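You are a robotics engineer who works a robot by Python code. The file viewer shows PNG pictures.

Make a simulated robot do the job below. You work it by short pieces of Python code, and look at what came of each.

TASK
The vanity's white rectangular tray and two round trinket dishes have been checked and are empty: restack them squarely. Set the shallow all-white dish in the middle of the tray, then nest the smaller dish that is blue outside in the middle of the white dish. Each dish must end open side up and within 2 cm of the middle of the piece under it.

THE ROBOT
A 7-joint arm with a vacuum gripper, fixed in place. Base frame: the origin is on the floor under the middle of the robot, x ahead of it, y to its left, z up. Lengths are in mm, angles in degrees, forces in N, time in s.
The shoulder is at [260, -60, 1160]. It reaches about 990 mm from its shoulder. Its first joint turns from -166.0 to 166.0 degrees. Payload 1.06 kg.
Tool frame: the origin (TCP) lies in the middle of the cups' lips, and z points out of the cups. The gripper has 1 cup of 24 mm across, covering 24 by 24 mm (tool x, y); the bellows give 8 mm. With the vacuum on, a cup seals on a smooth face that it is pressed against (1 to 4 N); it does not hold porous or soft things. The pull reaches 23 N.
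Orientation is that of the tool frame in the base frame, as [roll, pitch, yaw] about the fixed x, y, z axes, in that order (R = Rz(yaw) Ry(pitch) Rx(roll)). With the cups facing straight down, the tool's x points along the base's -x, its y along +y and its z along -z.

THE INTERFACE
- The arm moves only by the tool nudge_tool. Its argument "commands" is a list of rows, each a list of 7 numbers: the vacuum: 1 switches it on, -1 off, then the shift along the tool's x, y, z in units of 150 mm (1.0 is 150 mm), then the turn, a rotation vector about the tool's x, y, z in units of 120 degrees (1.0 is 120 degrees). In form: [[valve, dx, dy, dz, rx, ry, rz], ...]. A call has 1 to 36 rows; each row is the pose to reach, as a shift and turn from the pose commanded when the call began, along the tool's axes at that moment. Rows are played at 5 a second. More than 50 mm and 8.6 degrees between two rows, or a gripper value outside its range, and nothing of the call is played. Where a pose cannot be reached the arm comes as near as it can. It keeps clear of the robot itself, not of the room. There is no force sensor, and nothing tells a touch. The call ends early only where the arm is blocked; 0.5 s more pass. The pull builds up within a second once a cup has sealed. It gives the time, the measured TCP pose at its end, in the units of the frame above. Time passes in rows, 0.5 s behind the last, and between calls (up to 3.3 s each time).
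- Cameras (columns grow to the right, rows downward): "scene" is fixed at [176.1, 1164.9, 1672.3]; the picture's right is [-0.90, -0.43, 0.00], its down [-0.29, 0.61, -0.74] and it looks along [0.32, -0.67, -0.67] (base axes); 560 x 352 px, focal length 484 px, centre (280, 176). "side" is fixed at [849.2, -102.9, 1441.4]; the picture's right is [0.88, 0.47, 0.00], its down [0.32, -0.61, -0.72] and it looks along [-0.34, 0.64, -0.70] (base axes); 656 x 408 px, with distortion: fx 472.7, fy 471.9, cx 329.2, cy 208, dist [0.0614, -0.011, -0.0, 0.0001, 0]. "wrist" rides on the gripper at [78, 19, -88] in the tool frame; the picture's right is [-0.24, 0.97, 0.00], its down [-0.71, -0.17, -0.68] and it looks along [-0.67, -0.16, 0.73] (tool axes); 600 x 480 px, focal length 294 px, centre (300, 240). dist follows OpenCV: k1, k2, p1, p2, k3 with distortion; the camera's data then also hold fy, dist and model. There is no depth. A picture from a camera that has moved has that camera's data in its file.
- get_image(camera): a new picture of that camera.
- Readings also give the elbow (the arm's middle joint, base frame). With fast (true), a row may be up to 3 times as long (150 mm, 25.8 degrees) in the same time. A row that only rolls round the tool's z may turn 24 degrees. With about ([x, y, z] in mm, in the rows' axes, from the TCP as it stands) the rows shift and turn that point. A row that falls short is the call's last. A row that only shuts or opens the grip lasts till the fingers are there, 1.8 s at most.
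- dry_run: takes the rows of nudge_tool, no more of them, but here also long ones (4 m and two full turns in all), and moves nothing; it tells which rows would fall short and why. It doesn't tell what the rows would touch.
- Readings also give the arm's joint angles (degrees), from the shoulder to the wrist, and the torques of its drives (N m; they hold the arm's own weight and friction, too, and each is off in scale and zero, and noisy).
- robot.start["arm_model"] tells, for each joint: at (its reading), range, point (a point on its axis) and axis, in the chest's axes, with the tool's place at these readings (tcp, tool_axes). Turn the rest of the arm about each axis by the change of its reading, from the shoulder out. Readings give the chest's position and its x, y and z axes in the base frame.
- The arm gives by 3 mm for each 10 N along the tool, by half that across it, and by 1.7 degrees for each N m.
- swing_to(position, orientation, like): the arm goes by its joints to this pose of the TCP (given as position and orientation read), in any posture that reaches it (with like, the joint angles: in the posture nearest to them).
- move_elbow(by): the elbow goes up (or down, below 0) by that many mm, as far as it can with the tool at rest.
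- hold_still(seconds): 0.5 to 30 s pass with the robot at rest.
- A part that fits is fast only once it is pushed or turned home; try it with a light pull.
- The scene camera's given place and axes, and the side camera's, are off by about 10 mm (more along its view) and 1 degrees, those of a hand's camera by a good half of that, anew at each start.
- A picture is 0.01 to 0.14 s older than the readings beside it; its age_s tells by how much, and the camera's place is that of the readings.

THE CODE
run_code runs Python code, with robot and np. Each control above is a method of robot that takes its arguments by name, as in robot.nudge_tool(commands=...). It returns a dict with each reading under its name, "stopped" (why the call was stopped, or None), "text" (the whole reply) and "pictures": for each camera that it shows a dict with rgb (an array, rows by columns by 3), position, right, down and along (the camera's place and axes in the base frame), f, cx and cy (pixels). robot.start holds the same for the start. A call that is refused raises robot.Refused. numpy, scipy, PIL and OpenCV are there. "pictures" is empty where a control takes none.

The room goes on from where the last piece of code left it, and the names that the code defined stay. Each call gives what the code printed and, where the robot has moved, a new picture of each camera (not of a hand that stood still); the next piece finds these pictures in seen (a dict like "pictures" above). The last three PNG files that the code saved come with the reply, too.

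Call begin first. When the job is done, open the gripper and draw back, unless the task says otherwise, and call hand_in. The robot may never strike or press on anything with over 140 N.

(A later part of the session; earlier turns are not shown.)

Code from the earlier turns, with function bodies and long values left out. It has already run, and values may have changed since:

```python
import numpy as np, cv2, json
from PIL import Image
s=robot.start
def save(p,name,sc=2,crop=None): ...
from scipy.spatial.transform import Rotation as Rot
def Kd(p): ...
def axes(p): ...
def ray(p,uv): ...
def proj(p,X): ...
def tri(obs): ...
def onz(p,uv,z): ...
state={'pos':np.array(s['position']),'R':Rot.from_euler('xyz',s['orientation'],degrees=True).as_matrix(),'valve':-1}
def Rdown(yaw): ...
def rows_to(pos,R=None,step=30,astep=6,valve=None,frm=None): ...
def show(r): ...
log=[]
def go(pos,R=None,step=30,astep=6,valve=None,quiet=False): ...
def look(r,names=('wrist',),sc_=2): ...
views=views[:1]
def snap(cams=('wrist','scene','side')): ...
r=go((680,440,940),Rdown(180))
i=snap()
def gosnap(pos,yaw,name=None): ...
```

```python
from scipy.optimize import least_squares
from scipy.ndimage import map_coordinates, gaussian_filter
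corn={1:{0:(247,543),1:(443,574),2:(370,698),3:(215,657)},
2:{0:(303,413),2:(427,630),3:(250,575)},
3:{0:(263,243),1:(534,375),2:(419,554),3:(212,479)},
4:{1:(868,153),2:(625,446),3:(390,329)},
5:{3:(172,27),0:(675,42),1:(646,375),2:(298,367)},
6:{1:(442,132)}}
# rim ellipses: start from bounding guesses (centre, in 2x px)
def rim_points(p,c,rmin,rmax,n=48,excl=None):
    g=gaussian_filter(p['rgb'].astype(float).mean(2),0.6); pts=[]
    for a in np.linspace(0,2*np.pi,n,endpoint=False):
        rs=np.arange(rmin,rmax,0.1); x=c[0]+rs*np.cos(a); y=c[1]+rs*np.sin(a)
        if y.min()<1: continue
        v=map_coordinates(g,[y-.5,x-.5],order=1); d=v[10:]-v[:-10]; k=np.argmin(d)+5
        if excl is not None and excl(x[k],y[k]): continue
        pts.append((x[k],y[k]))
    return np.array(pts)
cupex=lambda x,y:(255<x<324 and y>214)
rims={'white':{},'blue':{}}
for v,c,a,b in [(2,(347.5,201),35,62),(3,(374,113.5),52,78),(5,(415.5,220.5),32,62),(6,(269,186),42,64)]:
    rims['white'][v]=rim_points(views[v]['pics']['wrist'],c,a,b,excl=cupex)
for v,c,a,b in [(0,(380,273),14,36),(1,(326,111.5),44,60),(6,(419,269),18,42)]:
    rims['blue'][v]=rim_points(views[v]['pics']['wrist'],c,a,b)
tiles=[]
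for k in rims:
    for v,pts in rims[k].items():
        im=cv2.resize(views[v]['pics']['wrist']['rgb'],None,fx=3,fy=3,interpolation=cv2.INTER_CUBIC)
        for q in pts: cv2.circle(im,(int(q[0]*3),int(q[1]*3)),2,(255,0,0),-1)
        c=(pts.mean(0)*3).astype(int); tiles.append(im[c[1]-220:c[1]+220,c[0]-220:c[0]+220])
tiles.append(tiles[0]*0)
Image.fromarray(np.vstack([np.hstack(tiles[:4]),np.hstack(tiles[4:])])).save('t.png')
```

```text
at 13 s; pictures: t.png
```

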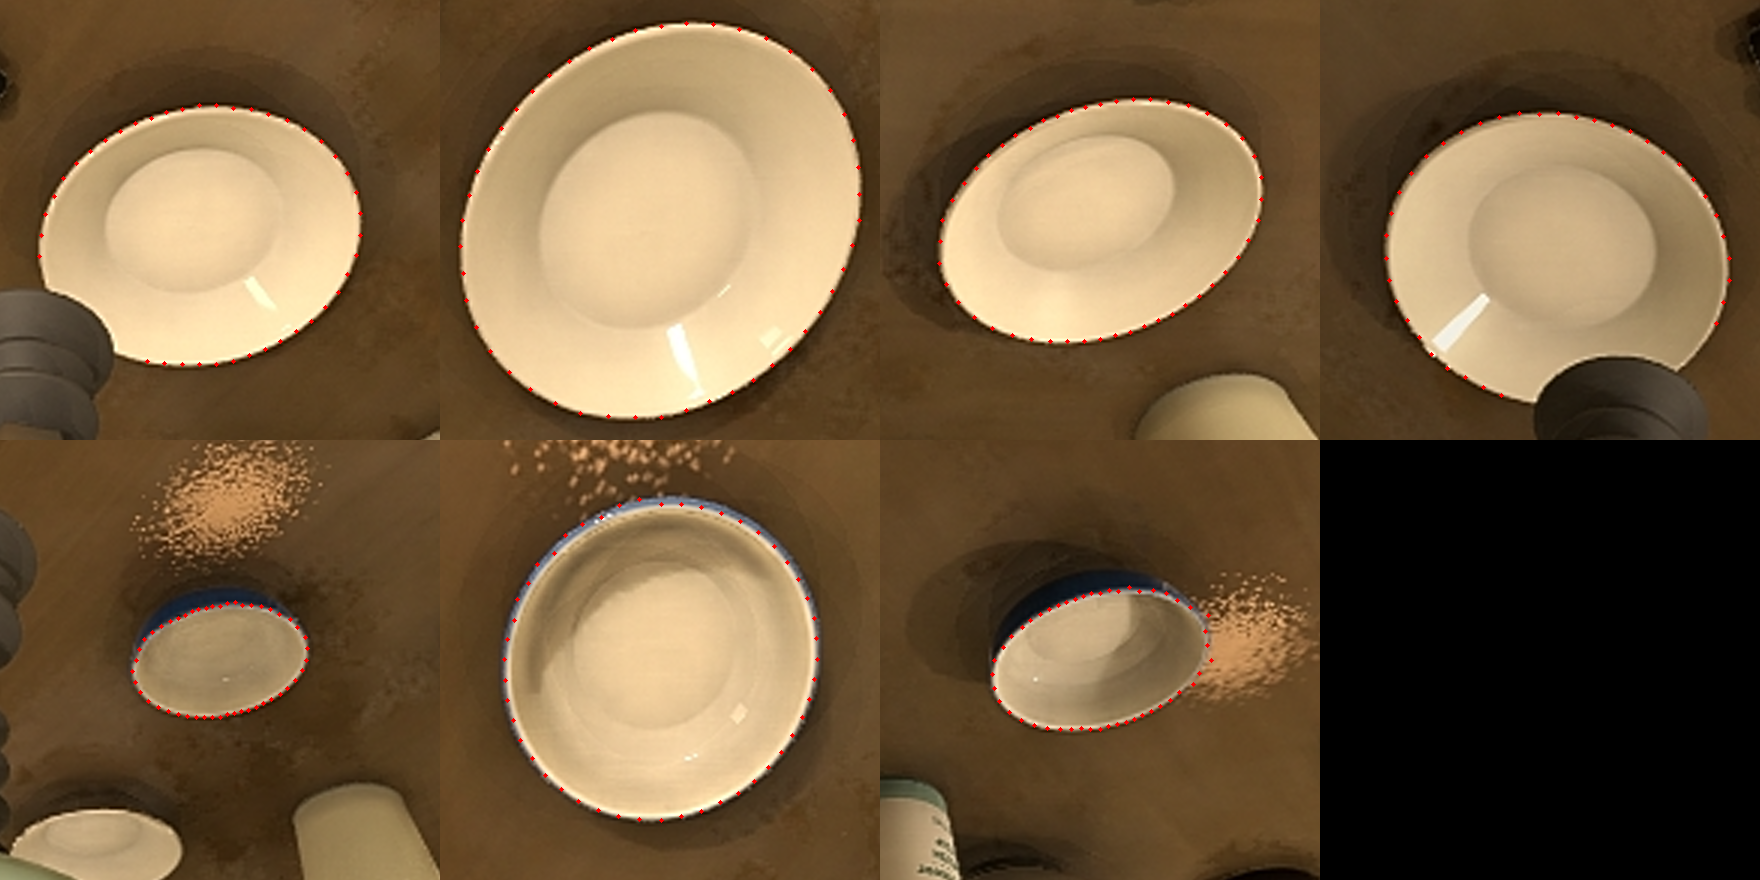

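```python
floor={3:[(667,235),(753,155),(812,212),(730,299)],6:[(478,360),(541,310),(603,367),(545,418)],5:[(762,440),(833,384),(880,416),(806,475)],2:[(632,397),(697,344),(751,387),(685,440)]}
# nominal hand-eye from the start
p0=s['pictures']['wrist']; R0=Rot.from_euler('xyz',s['orientation'],degrees=True).as_matrix()
Rtc=R0.T@axes(p0); ttc=np.array([78,19,-88.])
print(R0.T@(p0['position']-np.array(s['position'])))
def corr(p,he,e=np.zeros(6)):
    A=axes(p); q=dict(p)
    q['position']=np.array(p['position'])+A@he[:3]+e[:3]
    A2=Rot.from_rotvec(e[3:],degrees=True).as_matrix()@A@Rot.from_rotvec(he[3:],degrees=True).as_matrix()
    q['right'],q['down'],q['along']=A2.T; return q
def planepts(p,pts,z):
    K,d=Kd(p); x=cv2.undistortPoints(np.array(pts,float)[:,None],K,d)[:,0]
    v=np.c_[x,np.ones(len(x))]@axes(p).T; t=(z-p['position'][2])/v[:,2]
    return p['position']+v*t[:,None],t
def circ_res(p,pts,c,r):
    X,t=planepts(p,pts,c[2]); dv=X[:,:2]-c[:2]; n=np.linalg.norm(dv,axis=1)
    Y=np.c_[c[:2]+dv/n[:,None]*r,np.full(len(n),c[2])]
    T=np.c_[-dv[:,1],dv[:,0],0*n]/n[:,None]
    a=proj(p,Y); b=proj(p,Y+T*.1); tt=b-a; tt/=np.linalg.norm(tt,axis=1)[:,None]
    e=np.array(pts)-a; return e[:,0]*tt[:,1]-e[:,1]*tt[:,0]
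def rect(t):
    c=t[:3];a=np.radians(t[3]);u=np.array([np.cos(a),np.sin(a),0]);w=np.array([-np.sin(a),np.cos(a),0])
    L,W=t[4]/2,t[5]/2
    return np.array([c-L*u-W*w,c-L*u+W*w,c+L*u+W*w,c+L*u-W*w])
toolcam=dict(position=ttc,right=Rtc[:,0],down=Rtc[:,1],along=Rtc[:,2],f=293.8,cx=300.,cy=240.)
lip=np.array([(522,478),(531,458),(552,443),(580,438),(608,443),(629,460),(637,482)])/2
NV=7
def unpack(x): return x[:6],x[6:10],x[10:12],x[12:16],x[16:22],x[22:].reshape(-1,6)
def res(x,uselip=True):
    he,w,fl,b,t,E=unpack(x); out=[he[:3]/5,he[3:]/.7,(E[:,:3]/1.0).ravel(),(E[:,3:]/.1).ravel()]
    for v in range(NV):
        p=corr(views[v]['pics']['wrist'],he,E[v])
        if v in rims['white']: out.append(circ_res(p,rims['white'][v],w[:3],w[3])/1.0)
        if v in rims['blue']: out.append(circ_res(p,rims['blue'][v],b[:3],b[3])/1.5)
        if v in floor: out.append(circ_res(p,np.array(floor[v])/2,np.r_[w[:2],fl[0]],fl[1])/1.0)
        if v in corn:
            C=rect(t)
            for k,uv in corn[v].items(): out.append((proj(p,C[k])[0]-np.array(uv)/2)/.7)
    if uselip: out.append(circ_res(corr(toolcam,he),lip,np.zeros(3),12.)/1.0)
    return np.concatenate(out)
x0=np.r_[np.zeros(6),708,495,790,50,775,27,528,580,798,38,757,292,801,-45,158,123,np.zeros(6*NV)]
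np.set_printoptions(precision=2,suppress=True,linewidth=150)
for ul in (False,True):
    f=least_squares(res,x0,args=(ul,),loss='soft_l1'); he,w,fl,b,t,E=unpack(f.x)
    sdv=np.sqrt(np.diag(np.linalg.inv(f.jac.T@f.jac)))
    print('cost',f.cost,'he',he,'\nwhite',w,'floor',fl,'\nblue',b,'\ntray',t,'\n',E,'\nsd',sdv[:22]); print('lip',circ_res(corr(toolcam,he),lip,np.zeros(3),12.))
```

```text
[ 78.11039341  18.47928492 -90.16885533]
cost 48.49980208008368 he [ 4.87 -4.29 -3.86  0.32 -0.46 -0.36] 
white [707.98 494.89 779.94  54.78] floor [763.91  31.41] 
blue [527.11 580.21 787.42  41.47] 
tray [756.68 289.   786.61 -45.08 159.01 124.17] 
 [[ 0.13  0.13 -0.08  0.01  0.01  0.01]
 [ 0.31 -0.21  0.58  0.01 -0.02 -0.02]
 [-0.36  0.15 -0.31 -0.02 -0.01 -0.  ]
 [-0.63  0.37 -0.18  0.   -0.    0.  ]
 [ 0.31 -0.02  0.36 -0.   -0.01 -0.  ]
 [ 0.6  -0.29 -0.02 -0.02 -0.    0.01]
 [-0.37 -0.12 -0.29 -0.03  0.    0.  ]] 
sd [1.18 5.09 5.35 0.14 0.19 0.18 0.78 0.91 7.48 0.32 7.53 0.32 1.09 0.95 7.43 0.22 1.07 1.04 7.5  0.22 1.09 0.82]
lip [2.12 4.84 6.64 7.16 6.99 4.46 0.8 ]
cost 49.30446155697547 he [ 5.14 -1.25 -6.4   0.34 -0.47 -0.37] 
white [708.11 494.95 784.17  54.69] floor [768.15  31.36] 
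blue [527.46 580.27 791.45  41.44] 
tray [756.78 289.34 790.82 -45.08 158.83 124.01] 
 [[ 0.17  0.12 -0.03  0.01  0.    0.01]
 [ 0.25 -0.24  0.58  0.   -0.02 -0.02]
 [-0.4   0.13 -0.33 -0.02 -0.01 -0.  ]
 [-0.77  0.39 -0.21  0.   -0.    0.01]
 [ 0.12  0.14  0.36  0.   -0.    0.  ]
 [ 0.63 -0.34  0.   -0.02 -0.    0.01]
 [-0.08 -0.2  -0.31 -0.04 -0.01 -0.  ]] 
sd [0.46 0.39 1.46 0.14 0.16 0.18 0.75 0.82 1.48 0.31 1.68 0.32 1.02 0.84 1.52 0.22 1.02 0.9  1.68 0.22 1.08 0.8 ]
lip [ 0.92 -0.06 -0.12 -0.05  0.47 -0.02  0.32]
at 13 s; pictures: none, as the robot has not moved
```

```python
HE=he.copy(); WH=w.copy(); BL=b.copy(); TR=t.copy(); EE=E.copy()
def wp(v): return corr(views[v]['pics']['wrist'],HE,EE[v] if v<NV else np.zeros(6))
def tri2(d): return tri([(wp(v),np.array(uv)/2) for v,uv in d.items()])
print('tray A bottom',tri2({3:(294,215),2:(325,380),1:(269,511)}), rect(TR)[0])
print('tray C inner',tri2({5:(320,334),4:(618,408),3:(421,523)}), rect(TR)[2])
print('powder',tri2({0:(767,437),6:(935,522)}))
print('gray brush',tri2({2:(1075,585),1:(787,727),5:(1030,770)}))
print('black brush',tri2({2:(1020,615),5:(935,757)}),tri2({2:(1030,665),5:(888,782),3:(1165,510)}))
print('pump tip',tri2({1:(1072,272),0:(978,638),6:(801,765)}))
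def overlay(p,curves,name,sc=3,crop=None):
    im=cv2.resize(p['rgb'],None,fx=sc,fy=sc,interpolation=cv2.INTER_CUBIC)
    for X,col in curves:
        for q in proj(p,X)*sc:
            if np.all(np.abs(q)<1e4): cv2.circle(im,(int(q[0]),int(q[1])),1,col,-1)
    if crop: im=im[crop[1]*sc:crop[3]*sc,crop[0]*sc:crop[2]*sc]
    if name: Image.fromarray(im).save(name)
    return im
def circle(c,r,n=60):
    a=np.linspace(0,2*np.pi,n,endpoint=False); return np.c_[c[0]+r*np.cos(a),c[1]+r*np.sin(a),np.full(n,c[2])]
def poly(C,n=25): return np.vstack([np.linspace(C[i],C[(i+1)%4],n) for i in range(4)])
overlay(wp(5),[(poly(rect(TR)),(255,0,0)),(poly(rect(TR+[0,0,-24,0,-6,-6])),(0,0,255))],'a.png',4,(70,0,360,200))
a=overlay(wp(1),[(circle([BL[0],BL[1],768],20),(255,0,0))],None,6,(266,50,386,170))
b_=overlay(wp(6),[(circle([BL[0],BL[1],768],20),(255,0,0))],None,6,(360,210,480,330))
Image.fromarray(np.hstack([a,b_])).save('b.png')
```

```text
tray A bottom (array([656.2, 303.5, 763.5]), [0.4, 0.0, 0.4]) [656.8  301.79 790.82]
tray C inner (array([849.3, 275.5, 769.8]), [1.1, 1.1, 0.2]) [856.76 276.89 790.82]
powder (array([448.1, 592.7, 758.9]), [2.9, 2.9])
gray brush (array([706.7, 604.1, 914.4]), [1.1, 1.2, 1.2])
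black brush (array([744.3, 603.5, 899.8]), [0.2, 0.2]) (array([772.9, 607.3, 903.5]), [4.2, 0.6, 4.4])
pump tip (array([531.9, 691.5, 876.5]), [1.6, 1.5, 0.4])
at 13 s; pictures: a.png, b.png
```

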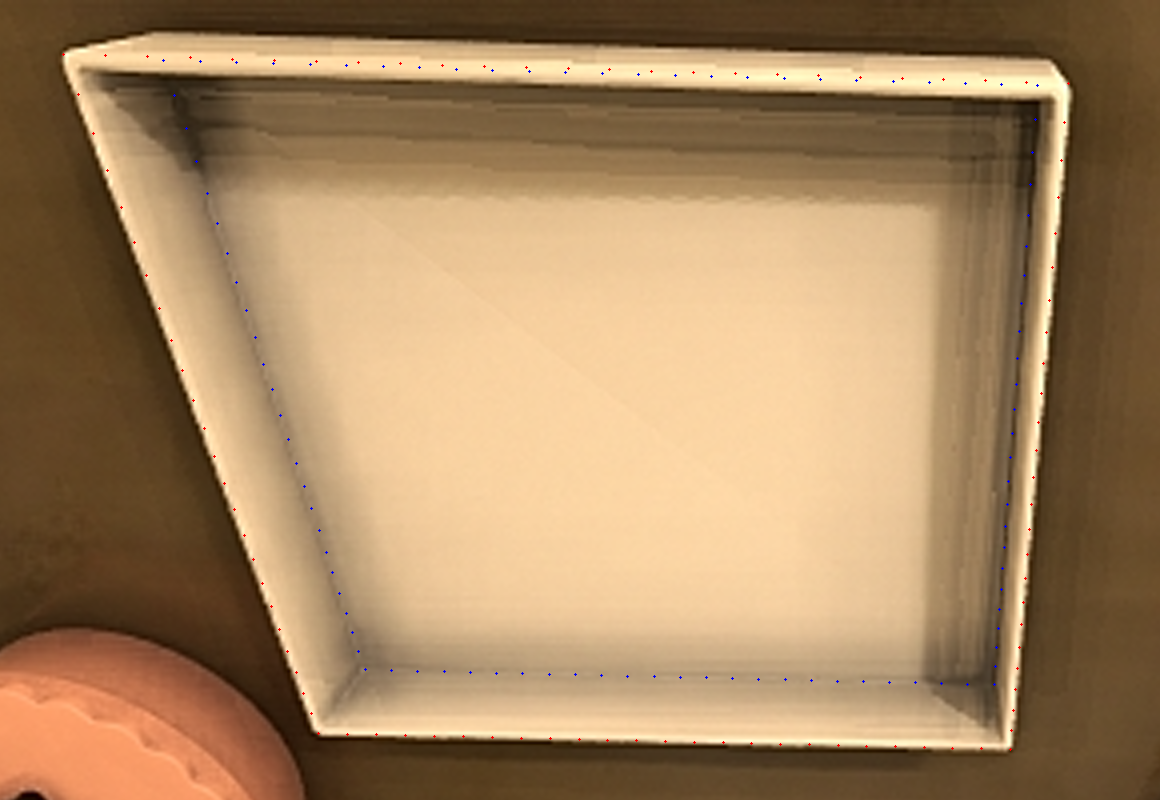

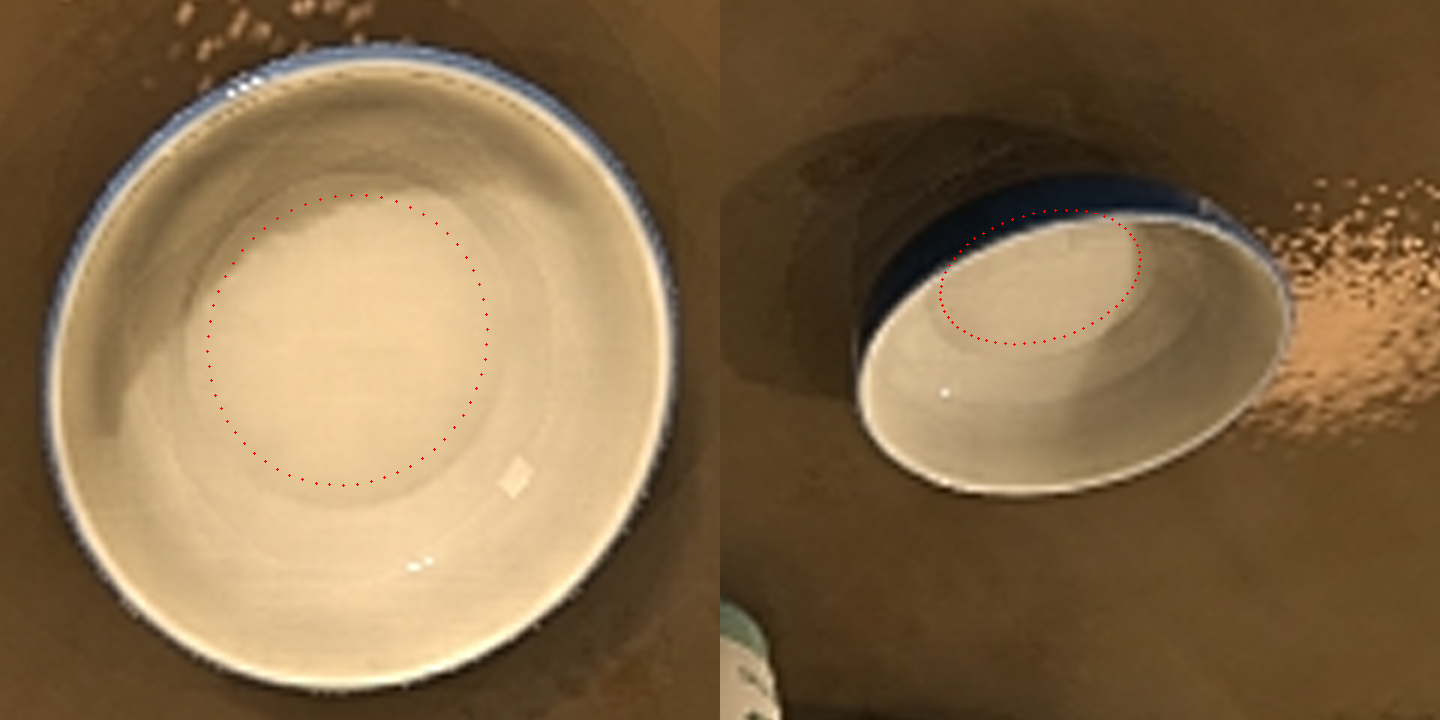

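```python
go((700,480,930),Rdown(225),quiet=True)
i=gosnap((708.5,495.5,850),225)
def fitcircle(p,c0,r,fixr=True,excl=None,band=5,n=72,fixz=False):
    g=gaussian_filter(p['rgb'].astype(float).mean(2),0.6); c=np.array(c0,float); rr=r
    for it in range(3):
        Q=proj(p,circle(c,rr,n)); m=Q.mean(0); pts=[]
        for j,q in enumerate(Q):
            tt=Q[(j+1)%n]-Q[j-1]; nn=np.array([tt[1],-tt[0]]); nn/=np.linalg.norm(nn)
            if nn@(q-m)<0: nn=-nn
            ss=np.arange(-band,band,.1); xy=q+ss[:,None]*nn
            if xy.min()<2 or xy[:,0].max()>p['rgb'].shape[1]-2 or xy[:,1].max()>p['rgb'].shape[0]-2: continue
            if excl is not None and excl(*q): continue
            v=map_coordinates(g,[xy[:,1]-.5,xy[:,0]-.5],order=1); d=v[10:]-v[:-10]; k=np.argmin(d)
            if d[k]<-8: pts.append(xy[k+5])
        pts=np.array(pts)
        if fixz:
            f=least_squares(lambda x:circ_res(p,pts,np.r_[x[:2],c[2]],x[2]),np.r_[c[:2],rr],loss='soft_l1',f_scale=.5); c[:2]=f.x[:2]; rr=f.x[2]
        else:
            f=least_squares(lambda x:circ_res(p,pts,x,r),c,loss='soft_l1',f_scale=.5); c=f.x
    return c,rr,pts,np.median(np.abs(f.fun))
toolex=lambda x,y:(250<x<328 and y>210) or (175<x<375 and y>318)
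p=wp(i); c,rr,pts,e=fitcircle(p,WH[:3],WH[3],excl=toolex); print(c,rr,len(pts),e)
overlay(p,[(circle(c,rr),(255,0,0)),(circle([*state['pos'][:2],768],12),(0,0,255))],'a.png',2)
save(views[i]['pics']['side'],'b.png',3,(280,0,600,300)); save(views[i]['pics']['scene'],'c.png',3,(80,50,340,300))
```

```text
{'clock': 17.4, 'position': [706.2, 494.8, 849.6], 'orientation': [179.8, 0.0, -135.1], 'joint angles': [-49.3, 69.9, 14.5, 64.0, -18.2, 48.1, 21.8], 'joint torques': [0.88, -22.21, -1.19, -10.59, -0.45, 0.01, -0.14], 'stopped': None}
[708.87 495.19 784.33] 54.6936324374618 60 0.29474258395255115
at 17 s; pictures: scene, wrist, side, a.png, b.png, c.png
```

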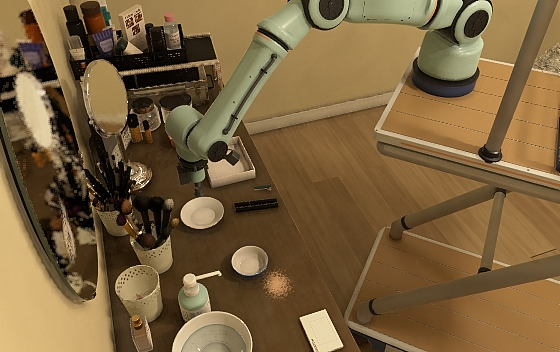

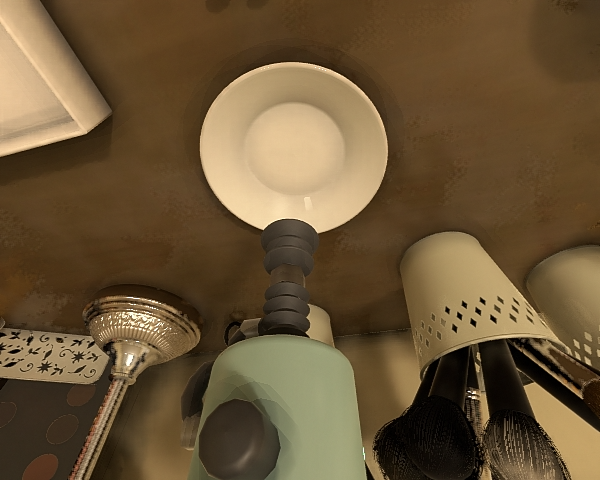

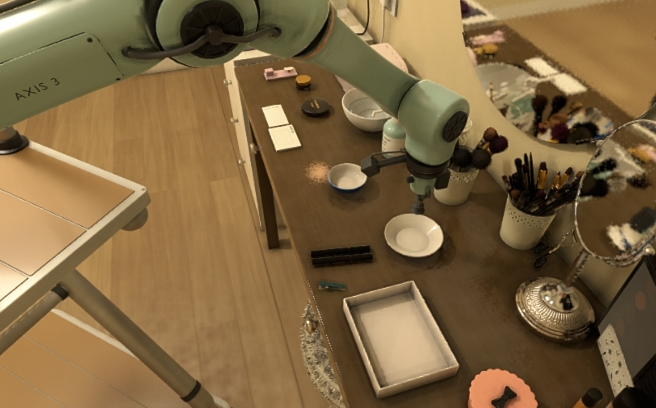

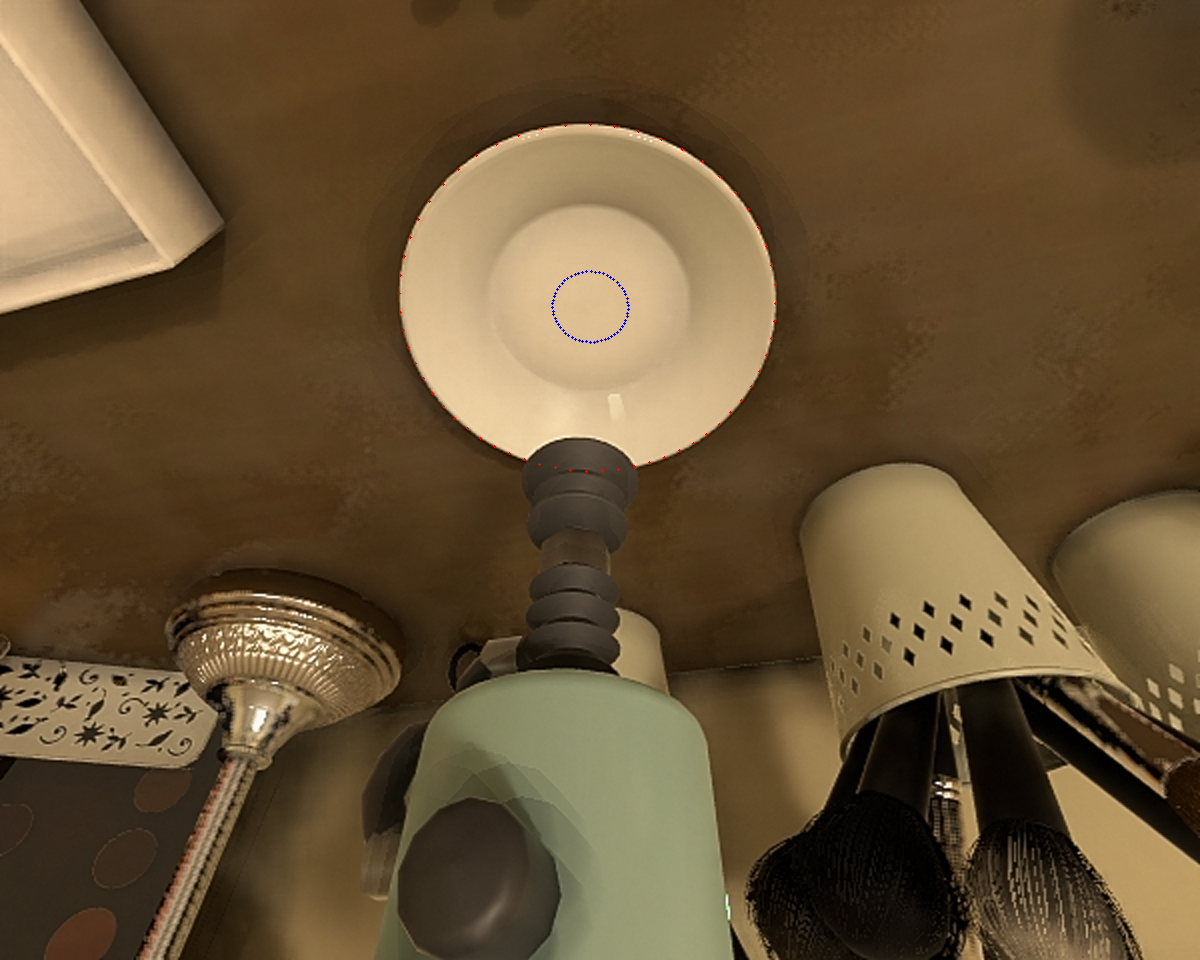

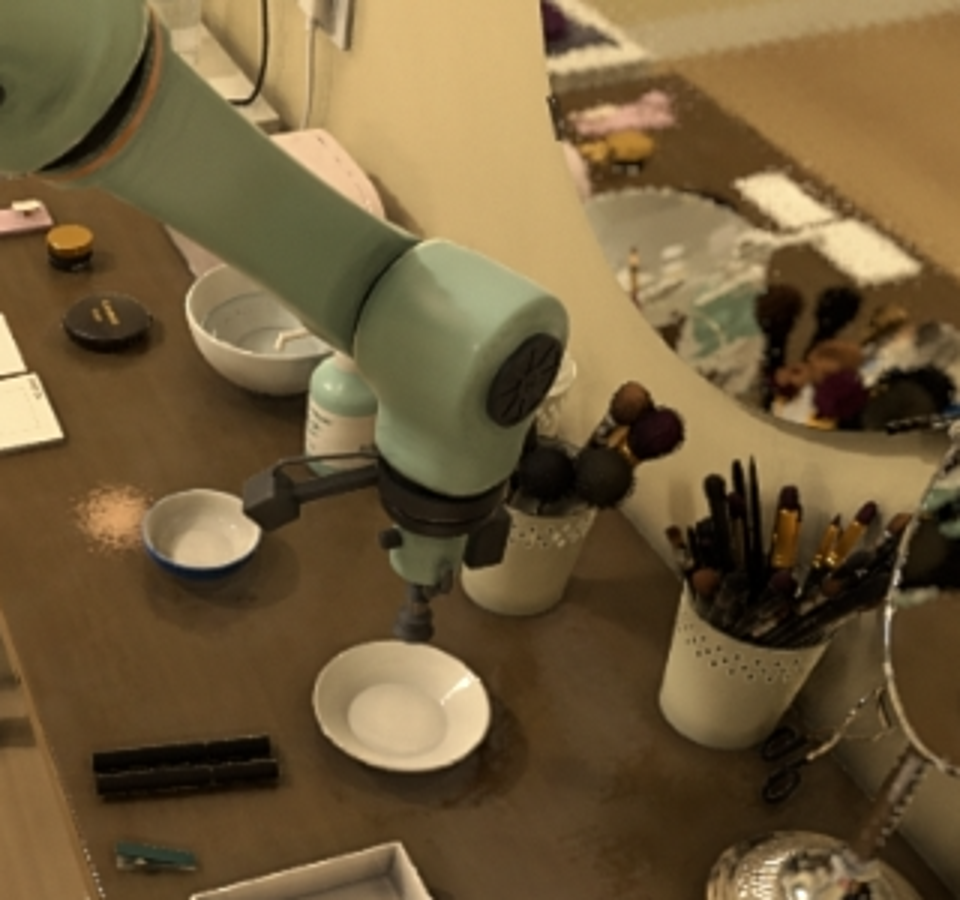

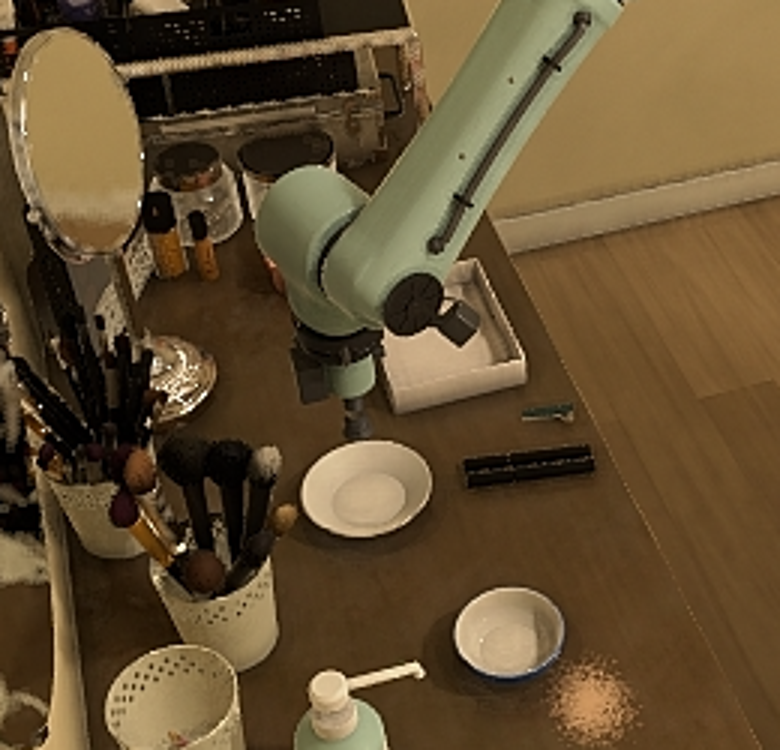

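```python
i=gosnap((710,496,785),225)
TC=corr(toolcam,HE)
def toolview(i):
    # wrist picture in a frame with origin at the TCP and the axes of the commanded tool-down frame
    Rm=state['R']; q=dict(TC); q['rgb']=views[i]['pics']['wrist']['rgb']
    for k in ('position','right','down','along'): q[k]=Rm@np.array(TC[k])
    return q
p=wp(i); c,rr,pts,e=fitcircle(p,WH[:3],WH[3],excl=toolex); print(c,rr,len(pts),e)
q=toolview(i); c2,_,pts,e=fitcircle(q,c-np.array(views[i]['r']['position']),WH[3],excl=toolex); print('rel',c2,e)
overlay(q,[(circle(c2,rr),(255,0,0)),(circle([0,0,c2[2]-16],12),(0,0,255)),(circle(c2-[0,0,16],31.4),(0,160,0))],'a.png',2)
```

```text
{'clock': 18.9, 'position': [707.4, 492.4, 782.7], 'orientation': [179.8, 0.0, -135.1], 'joint angles': [-49.1, 77.2, 15.1, 60.0, -20.8, 45.1, 22.7], 'joint torques': [1.0, -21.82, -1.03, -9.8, -0.42, 0.06, -0.12], 'stopped': None}
[708.11 495.79 784.05] 54.6936324374618 1 2.680612839014898e-14
Traceback (most recent call last):
  File "code10", line 20, in fitcircle
    f=least_squares(lambda x:circ_res(p,pts,x,r),c,loss='soft_l1',f_scale=.5); c=f.x
  File "code10", line 20, in <lambda>
    f=least_squares(lambda x:circ_res(p,pts,x,r),c,loss='soft_l1',f_scale=.5); c=f.x
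                             ~~~~~~~~^^^^^^^^^^^
  File "code8", line 17, in circ_res
    X,t=planepts(p,pts,c[2]); dv=X[:,:2]-c[:2]; n=np.linalg.norm(dv,axis=1)
        ~~~~~~~~^^^^^^^^^^^^
  File "code8", line 13, in planepts
    K,d=Kd(p); x=cv2.undistortPoints(np.array(pts,float)[:,None],K,d)[:,0]
                 ~~~~~~~~~~~~~~~~~~~^^^^^^^^^^^^^^^^^^^^^^^^^^^^^^^^^
cv2.error: OpenCV(4.12.0) /io/opencv/modules/core/src/matrix_expressions.cpp:24: error: (-5:Bad argument) Matrix operand is an empty matrix. in function 'checkOperandsExist'
at 19 s; pictures: scene, wrist, side
```

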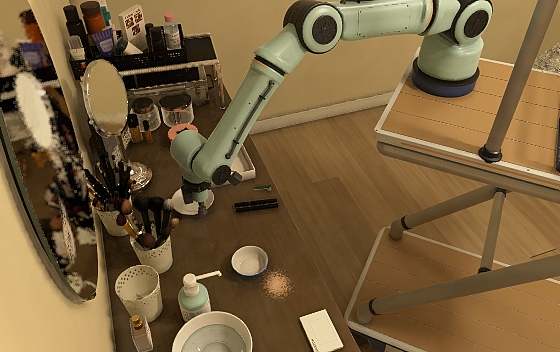

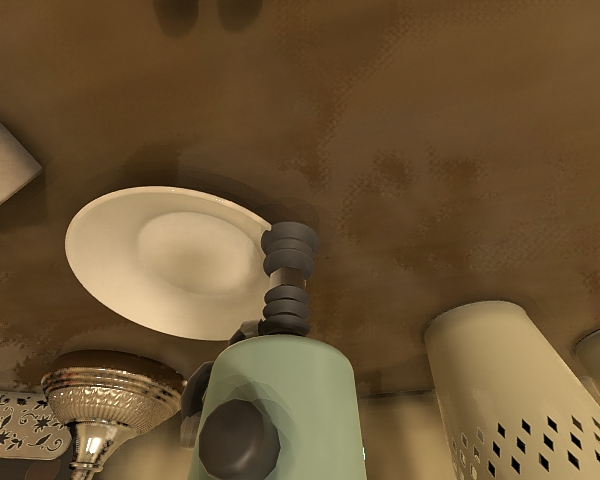

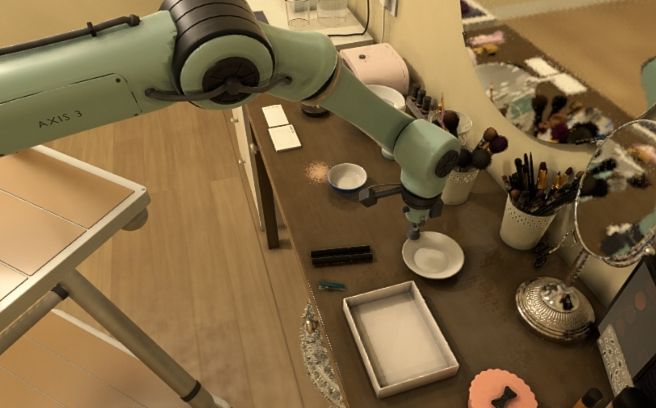

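```python
print(log[-1]['text']); print(views[i]['r']['text'])
save(views[i]['pics']['wrist'],'a.png',4,(40,150,360,370))
save(views[i]['pics']['side'],'b.png',7,(370,190,490,300)); save(views[i]['pics']['scene'],'c.png',8,(150,160,250,240))
```

```text
clock: 18.4
position: [707.5, 492.5, 782.7]
orientation: [179.8, 0.0, -135.1]
joint angles: [-49.1, 77.2, 15.2, 59.9, -20.8, 45.1, 22.6]
joint torques: [0.78, -21.59, -1.32, -9.48, -0.33, 0.0, -0.09]
elbow: [523.5, 258.8, 1217.0]
joints allow a turn about the tool's z of: [170.0, -220.0]
chest position: [261.6, 0.4, 1159.5]
chest axes: [[1.0, 0.0, -0.0011], [0.0, 1.0, -0.0009], [0.0011, 0.0009, 1.0]]
clock: 18.9
position: [707.4, 492.4, 782.7]
orientation: [179.8, 0.0, -135.1]
joint angles: [-49.1, 77.2, 15.1, 60.0, -20.8, 45.1, 22.7]
joint torques: [1.0, -21.82, -1.03, -9.8, -0.42, 0.06, -0.12]
elbow: [523.5, 258.8, 1217.0]
chest position: [261.6, 0.4, 1159.5]
chest axes: [[1.0, 0.0, -0.0011], [0.0, 1.0, -0.0009], [0.0011, 0.0009, 1.0]]
at 19 s; pictures: a.png, b.png, c.png
```

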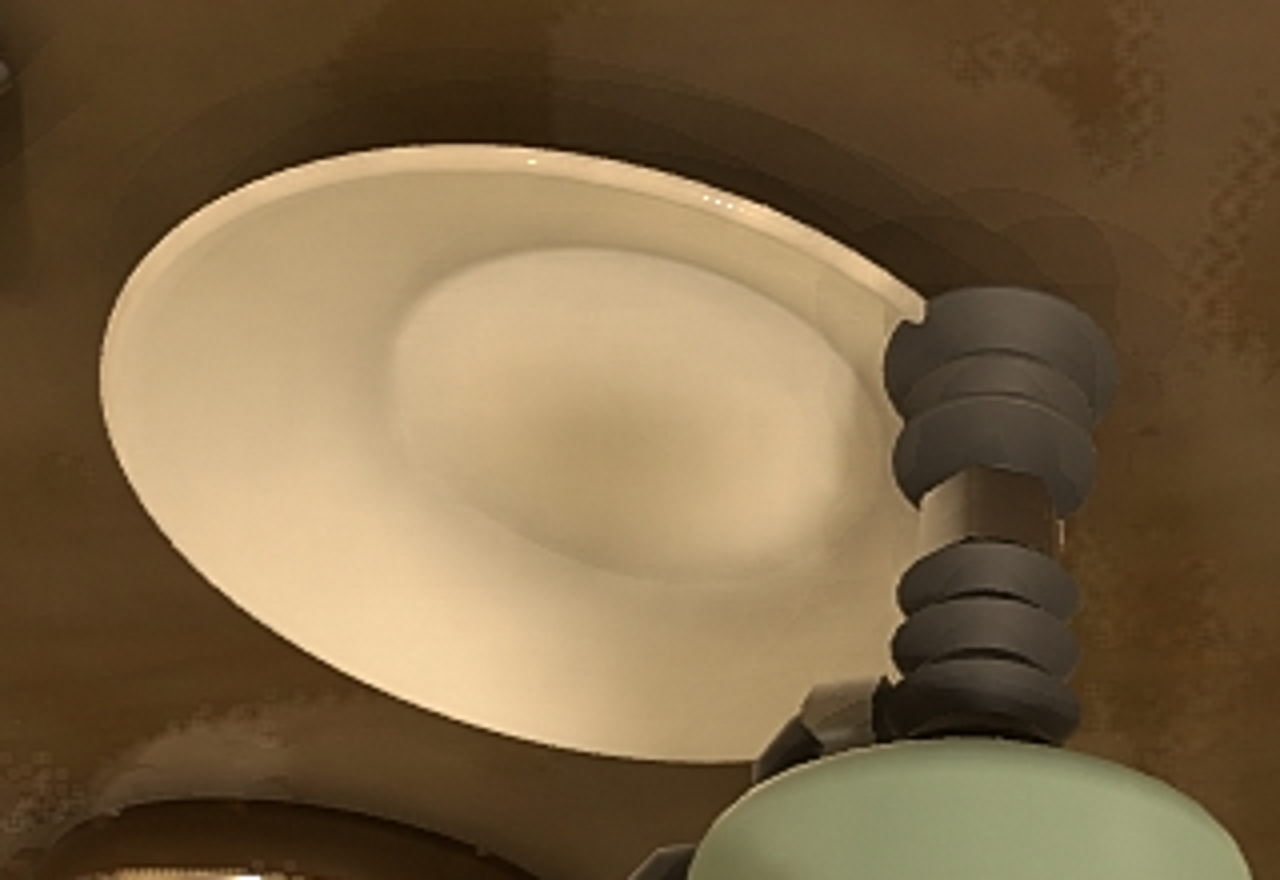

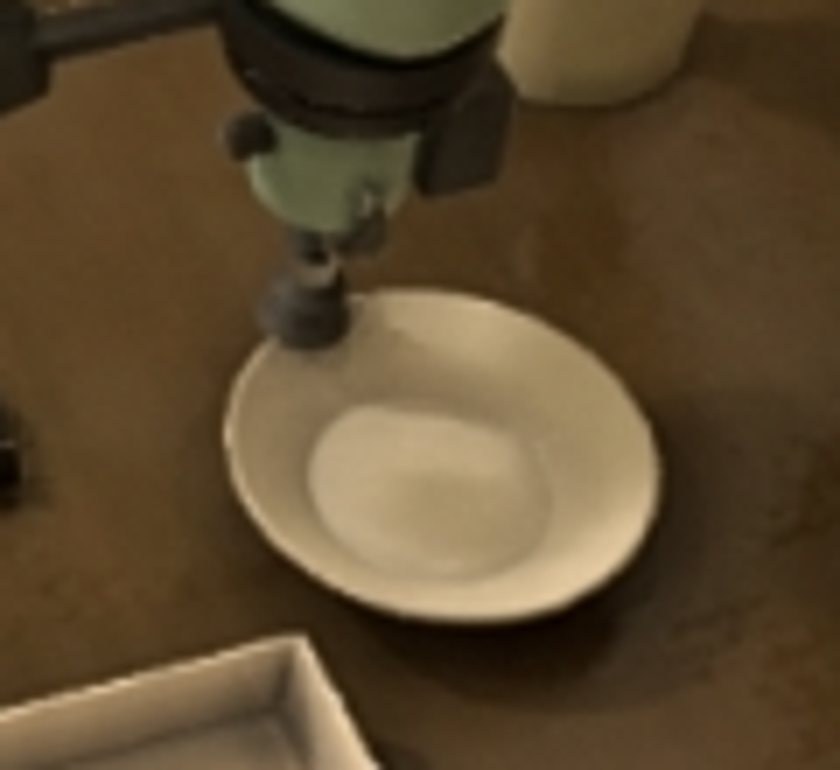

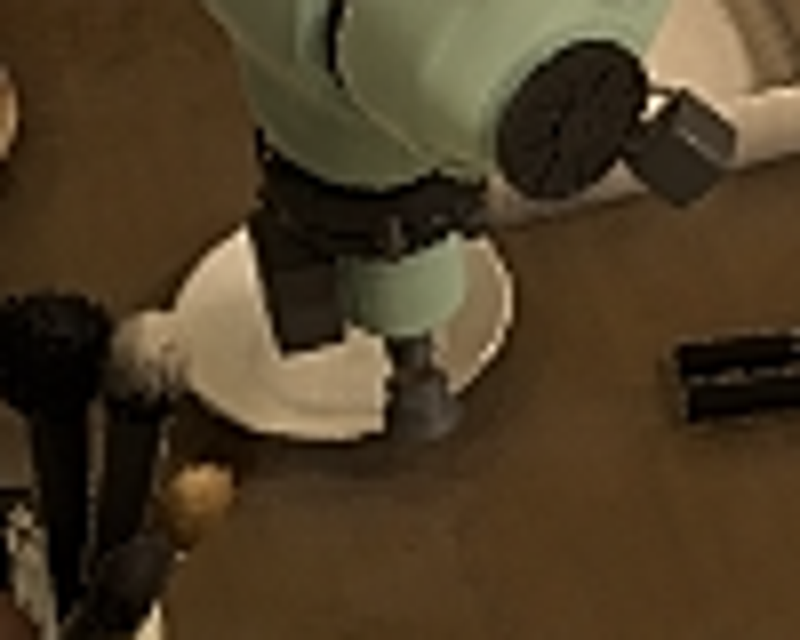

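```python
go((710,496,800),step=3,quiet=True)
i=gosnap((710,496,860),225)
p=wp(i); c,rr,pts,e=fitcircle(p,[755,470,784],WH[3],excl=toolex,band=14); c,rr,pts,e=fitcircle(p,c,WH[3],excl=toolex); print(c,rr,len(pts),e)
overlay(p,[(circle(c,rr),(255,0,0)),(poly(rect(TR)),(0,0,255))],'a.png',2)
```

```text
{'clock': 21.6, 'position': [707.8, 495.7, 861.4], 'orientation': [179.8, 0.0, -135.1], 'joint angles': [-48.7, 69.1, 15.6, 64.1, -19.2, 49.1, 22.3], 'joint torques': [0.73, -21.69, -1.08, -10.9, -0.45, 0.02, -0.14], 'stopped': None}
[754.81 465.52 784.13] 54.6936324374618 61 0.1996360410789266
at 22 s; pictures: scene, wrist, side, a.png
```

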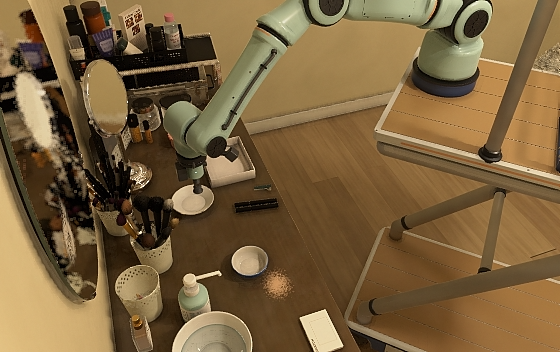

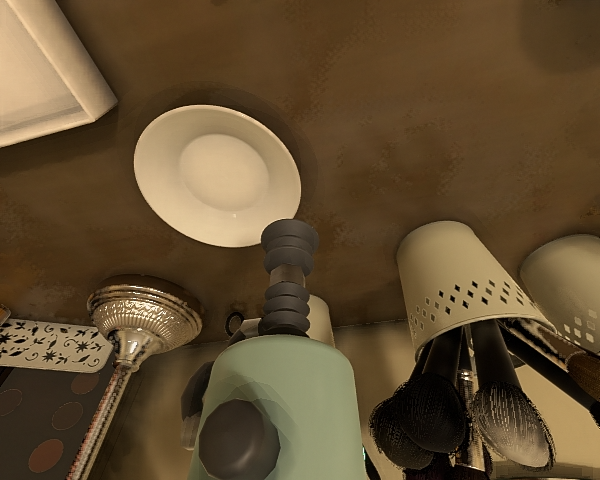

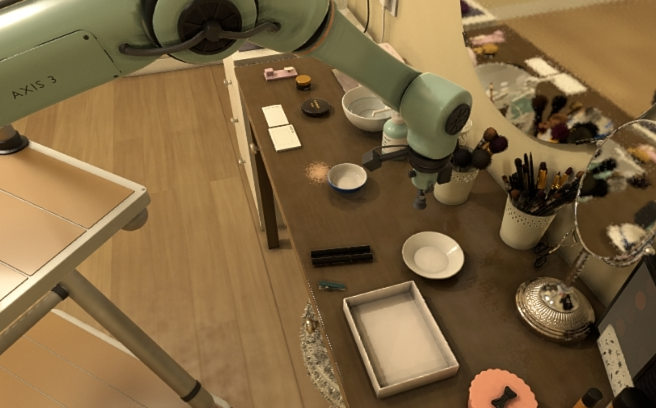

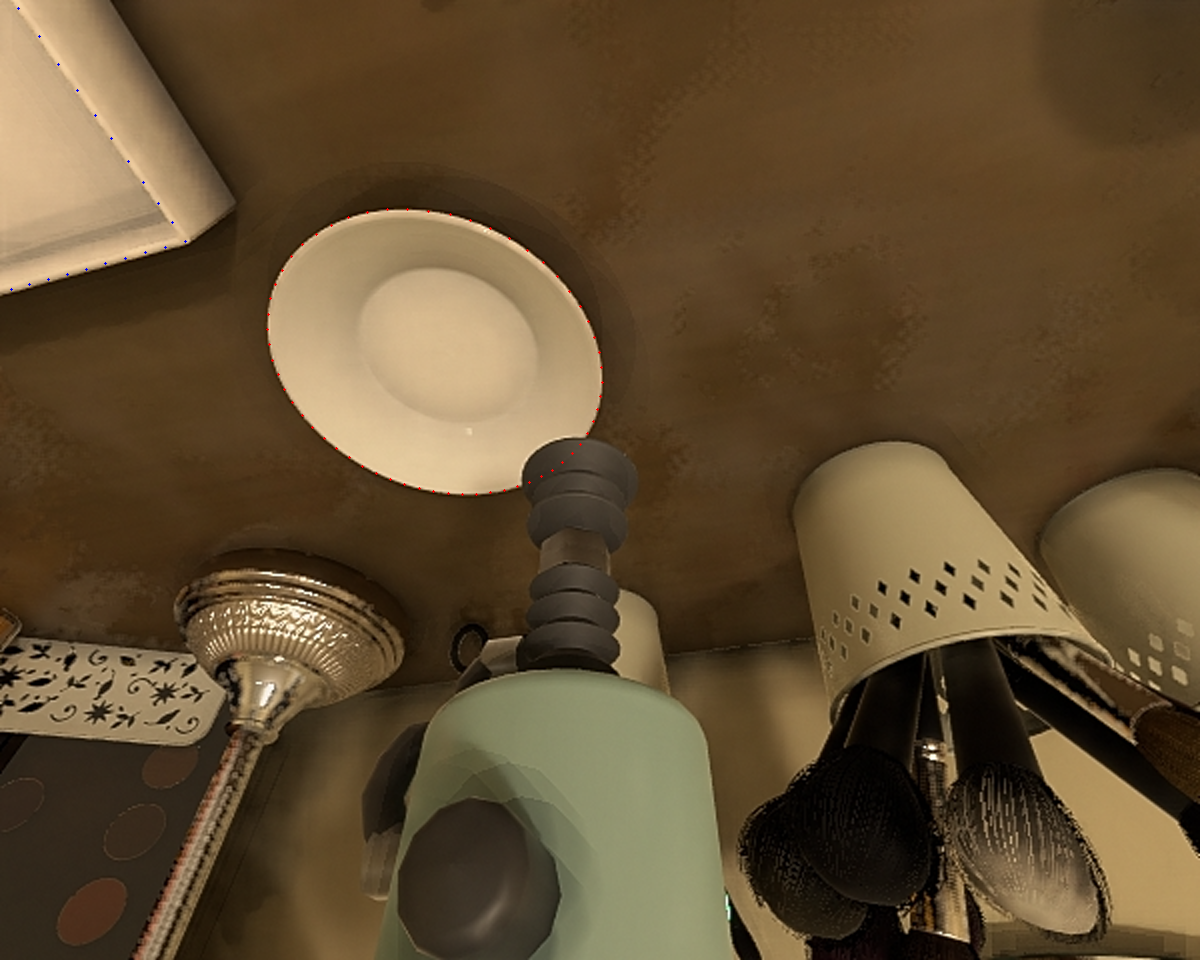

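```python
WH[:3]=c
def relfit(i,c,r,band=6):
    p=wp(i); c1,_,pts,e=fitcircle(p,c,r,excl=toolex,band=band)
    q=toolview(i); c2,_,pts,e2=fitcircle(q,c1-np.array(views[i]['r']['position']),r,excl=toolex,band=band)
    print('abs',c1,len(pts),round(e,2),'rel',c2,round(e2,2)); return c1,c2,len(pts),e
i=gosnap((756.5,466.5,860),225); c1,c2,n,e=relfit(i,WH[:3],WH[3])
if n>35 and np.linalg.norm(c2[:2])<5:
    i=gosnap((756.5,466.5,803),225); c1,c2,n,e=relfit(i,WH[:3],WH[3])
q=toolview(i)
overlay(q,[(circle(c2,WH[3]),(255,0,0)),(circle([0,0,c2[2]-16],12),(0,0,255)),(circle(c2-[0,0,16],31.4),(0,160,0))],'a.png',2)
```

```text
{'clock': 22.9, 'position': [754.5, 463.8, 860.6], 'orientation': [179.8, 0.0, -135.2], 'joint angles': [-44.2, 70.4, 16.2, 61.4, -19.6, 50.6, 17.7], 'joint torques': [0.56, -22.49, -1.14, -10.56, -0.49, 0.01, -0.11], 'stopped': None}
abs [755.58 466.41 784.95] 59 0.29 rel [  0.23   0.55 -76.31] 0.2
{'clock': 24.2, 'position': [752.5, 467.5, 806.2], 'orientation': [179.8, 0.0, -135.2], 'joint angles': [-44.9, 76.5, 16.0, 57.3, -20.6, 48.6, 17.8], 'joint torques': [0.93, -22.8, -1.21, -10.36, -0.46, -0.01, -0.14], 'stopped': None}
abs [756.2  465.65 784.79] 62 0.3 rel [  1.1   -2.56 -21.3 ] 0.21
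at 24 s; pictures: scene, wrist, side, a.png
```

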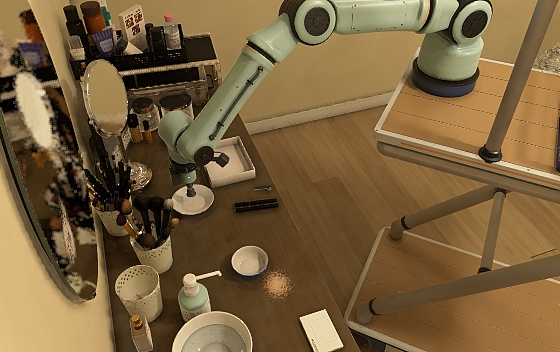

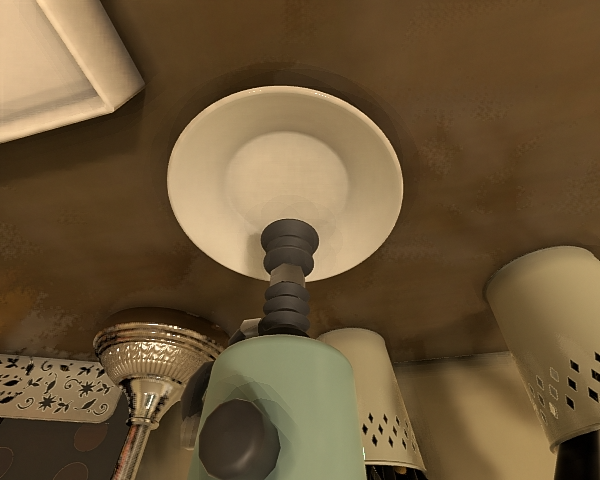

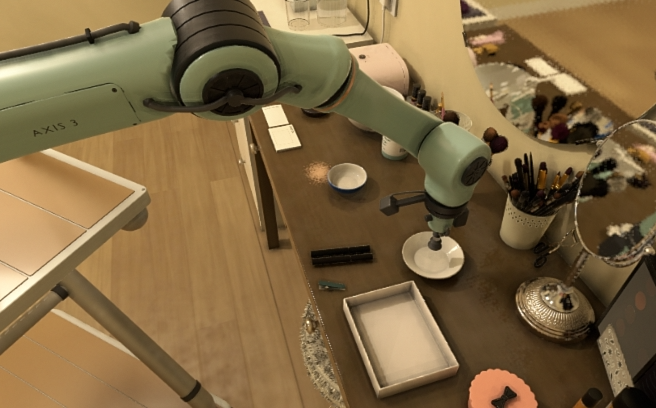

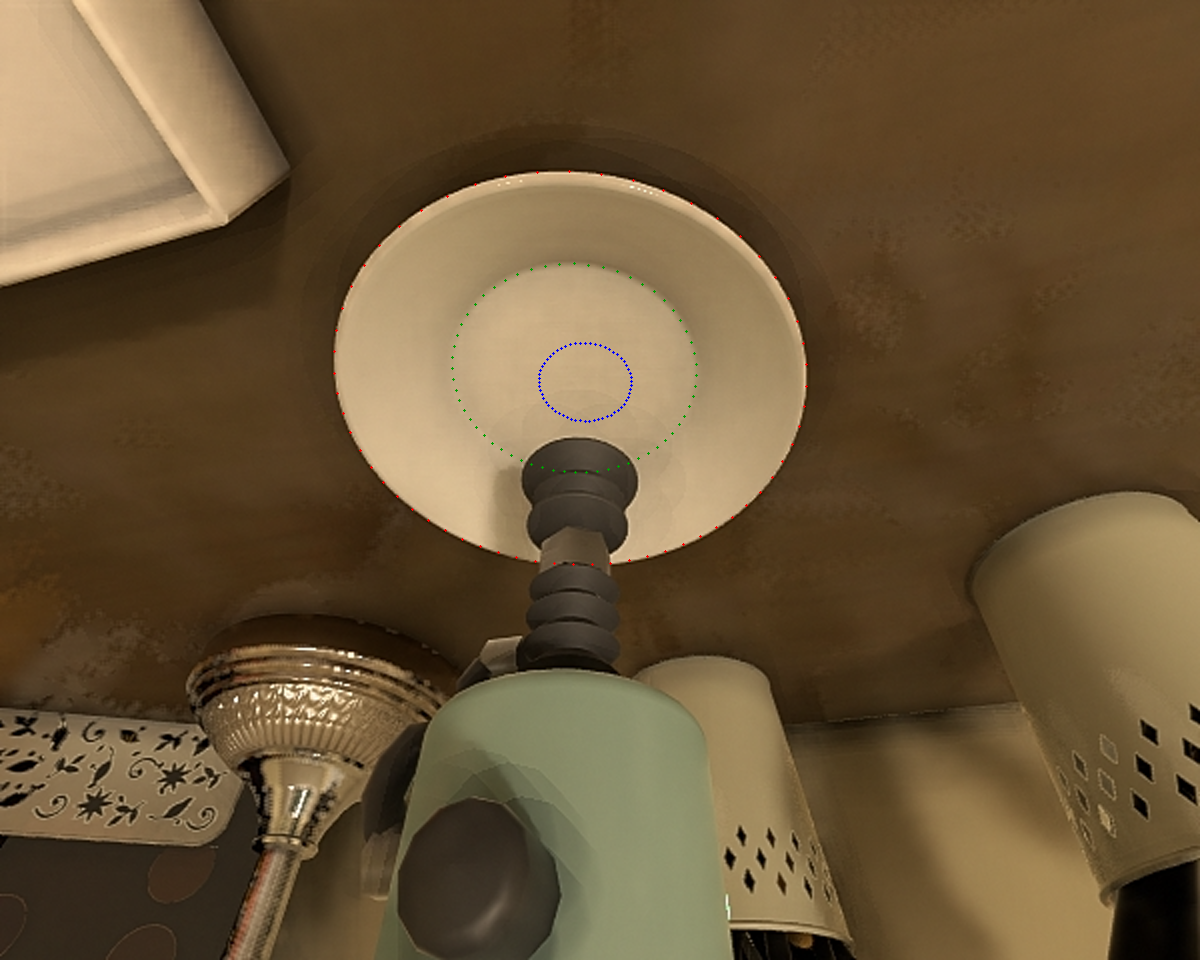

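```python
def slow(pos,yaw=225,step=5,valve=None,hold=0.5):
    r=go(pos,Rdown(yaw),step=step,valve=valve,quiet=True); r=robot.hold_still(seconds=hold); show(r)
    i=snap(); views[i]['r']=r; return i
i=slow((757,465,778)); c1,c2,n,e=relfit(i,WH[:3],WH[3])
q=toolview(i)
overlay(q,[(circle(c2,WH[3]),(255,0,0)),(circle([0,0,c2[2]-16],12),(0,0,255)),(circle(c2-[0,0,16],31.4),(0,160,0))],'a.png',2)
```

```text
{'clock': 26.3, 'position': [753.1, 462.6, 779.3], 'orientation': [179.8, 0.0, -135.2], 'joint angles': [-44.9, 79.1, 15.7, 56.2, -21.0, 47.0, 17.7], 'joint torques': [0.94, -22.73, -1.02, -10.44, -0.47, 0.04, -0.16], 'stopped': None}
abs [754.99 465.31 784.39] 62 0.35 rel [0.85 2.41 5.44] 0.2
at 26 s; pictures: scene, wrist, side, a.png
```

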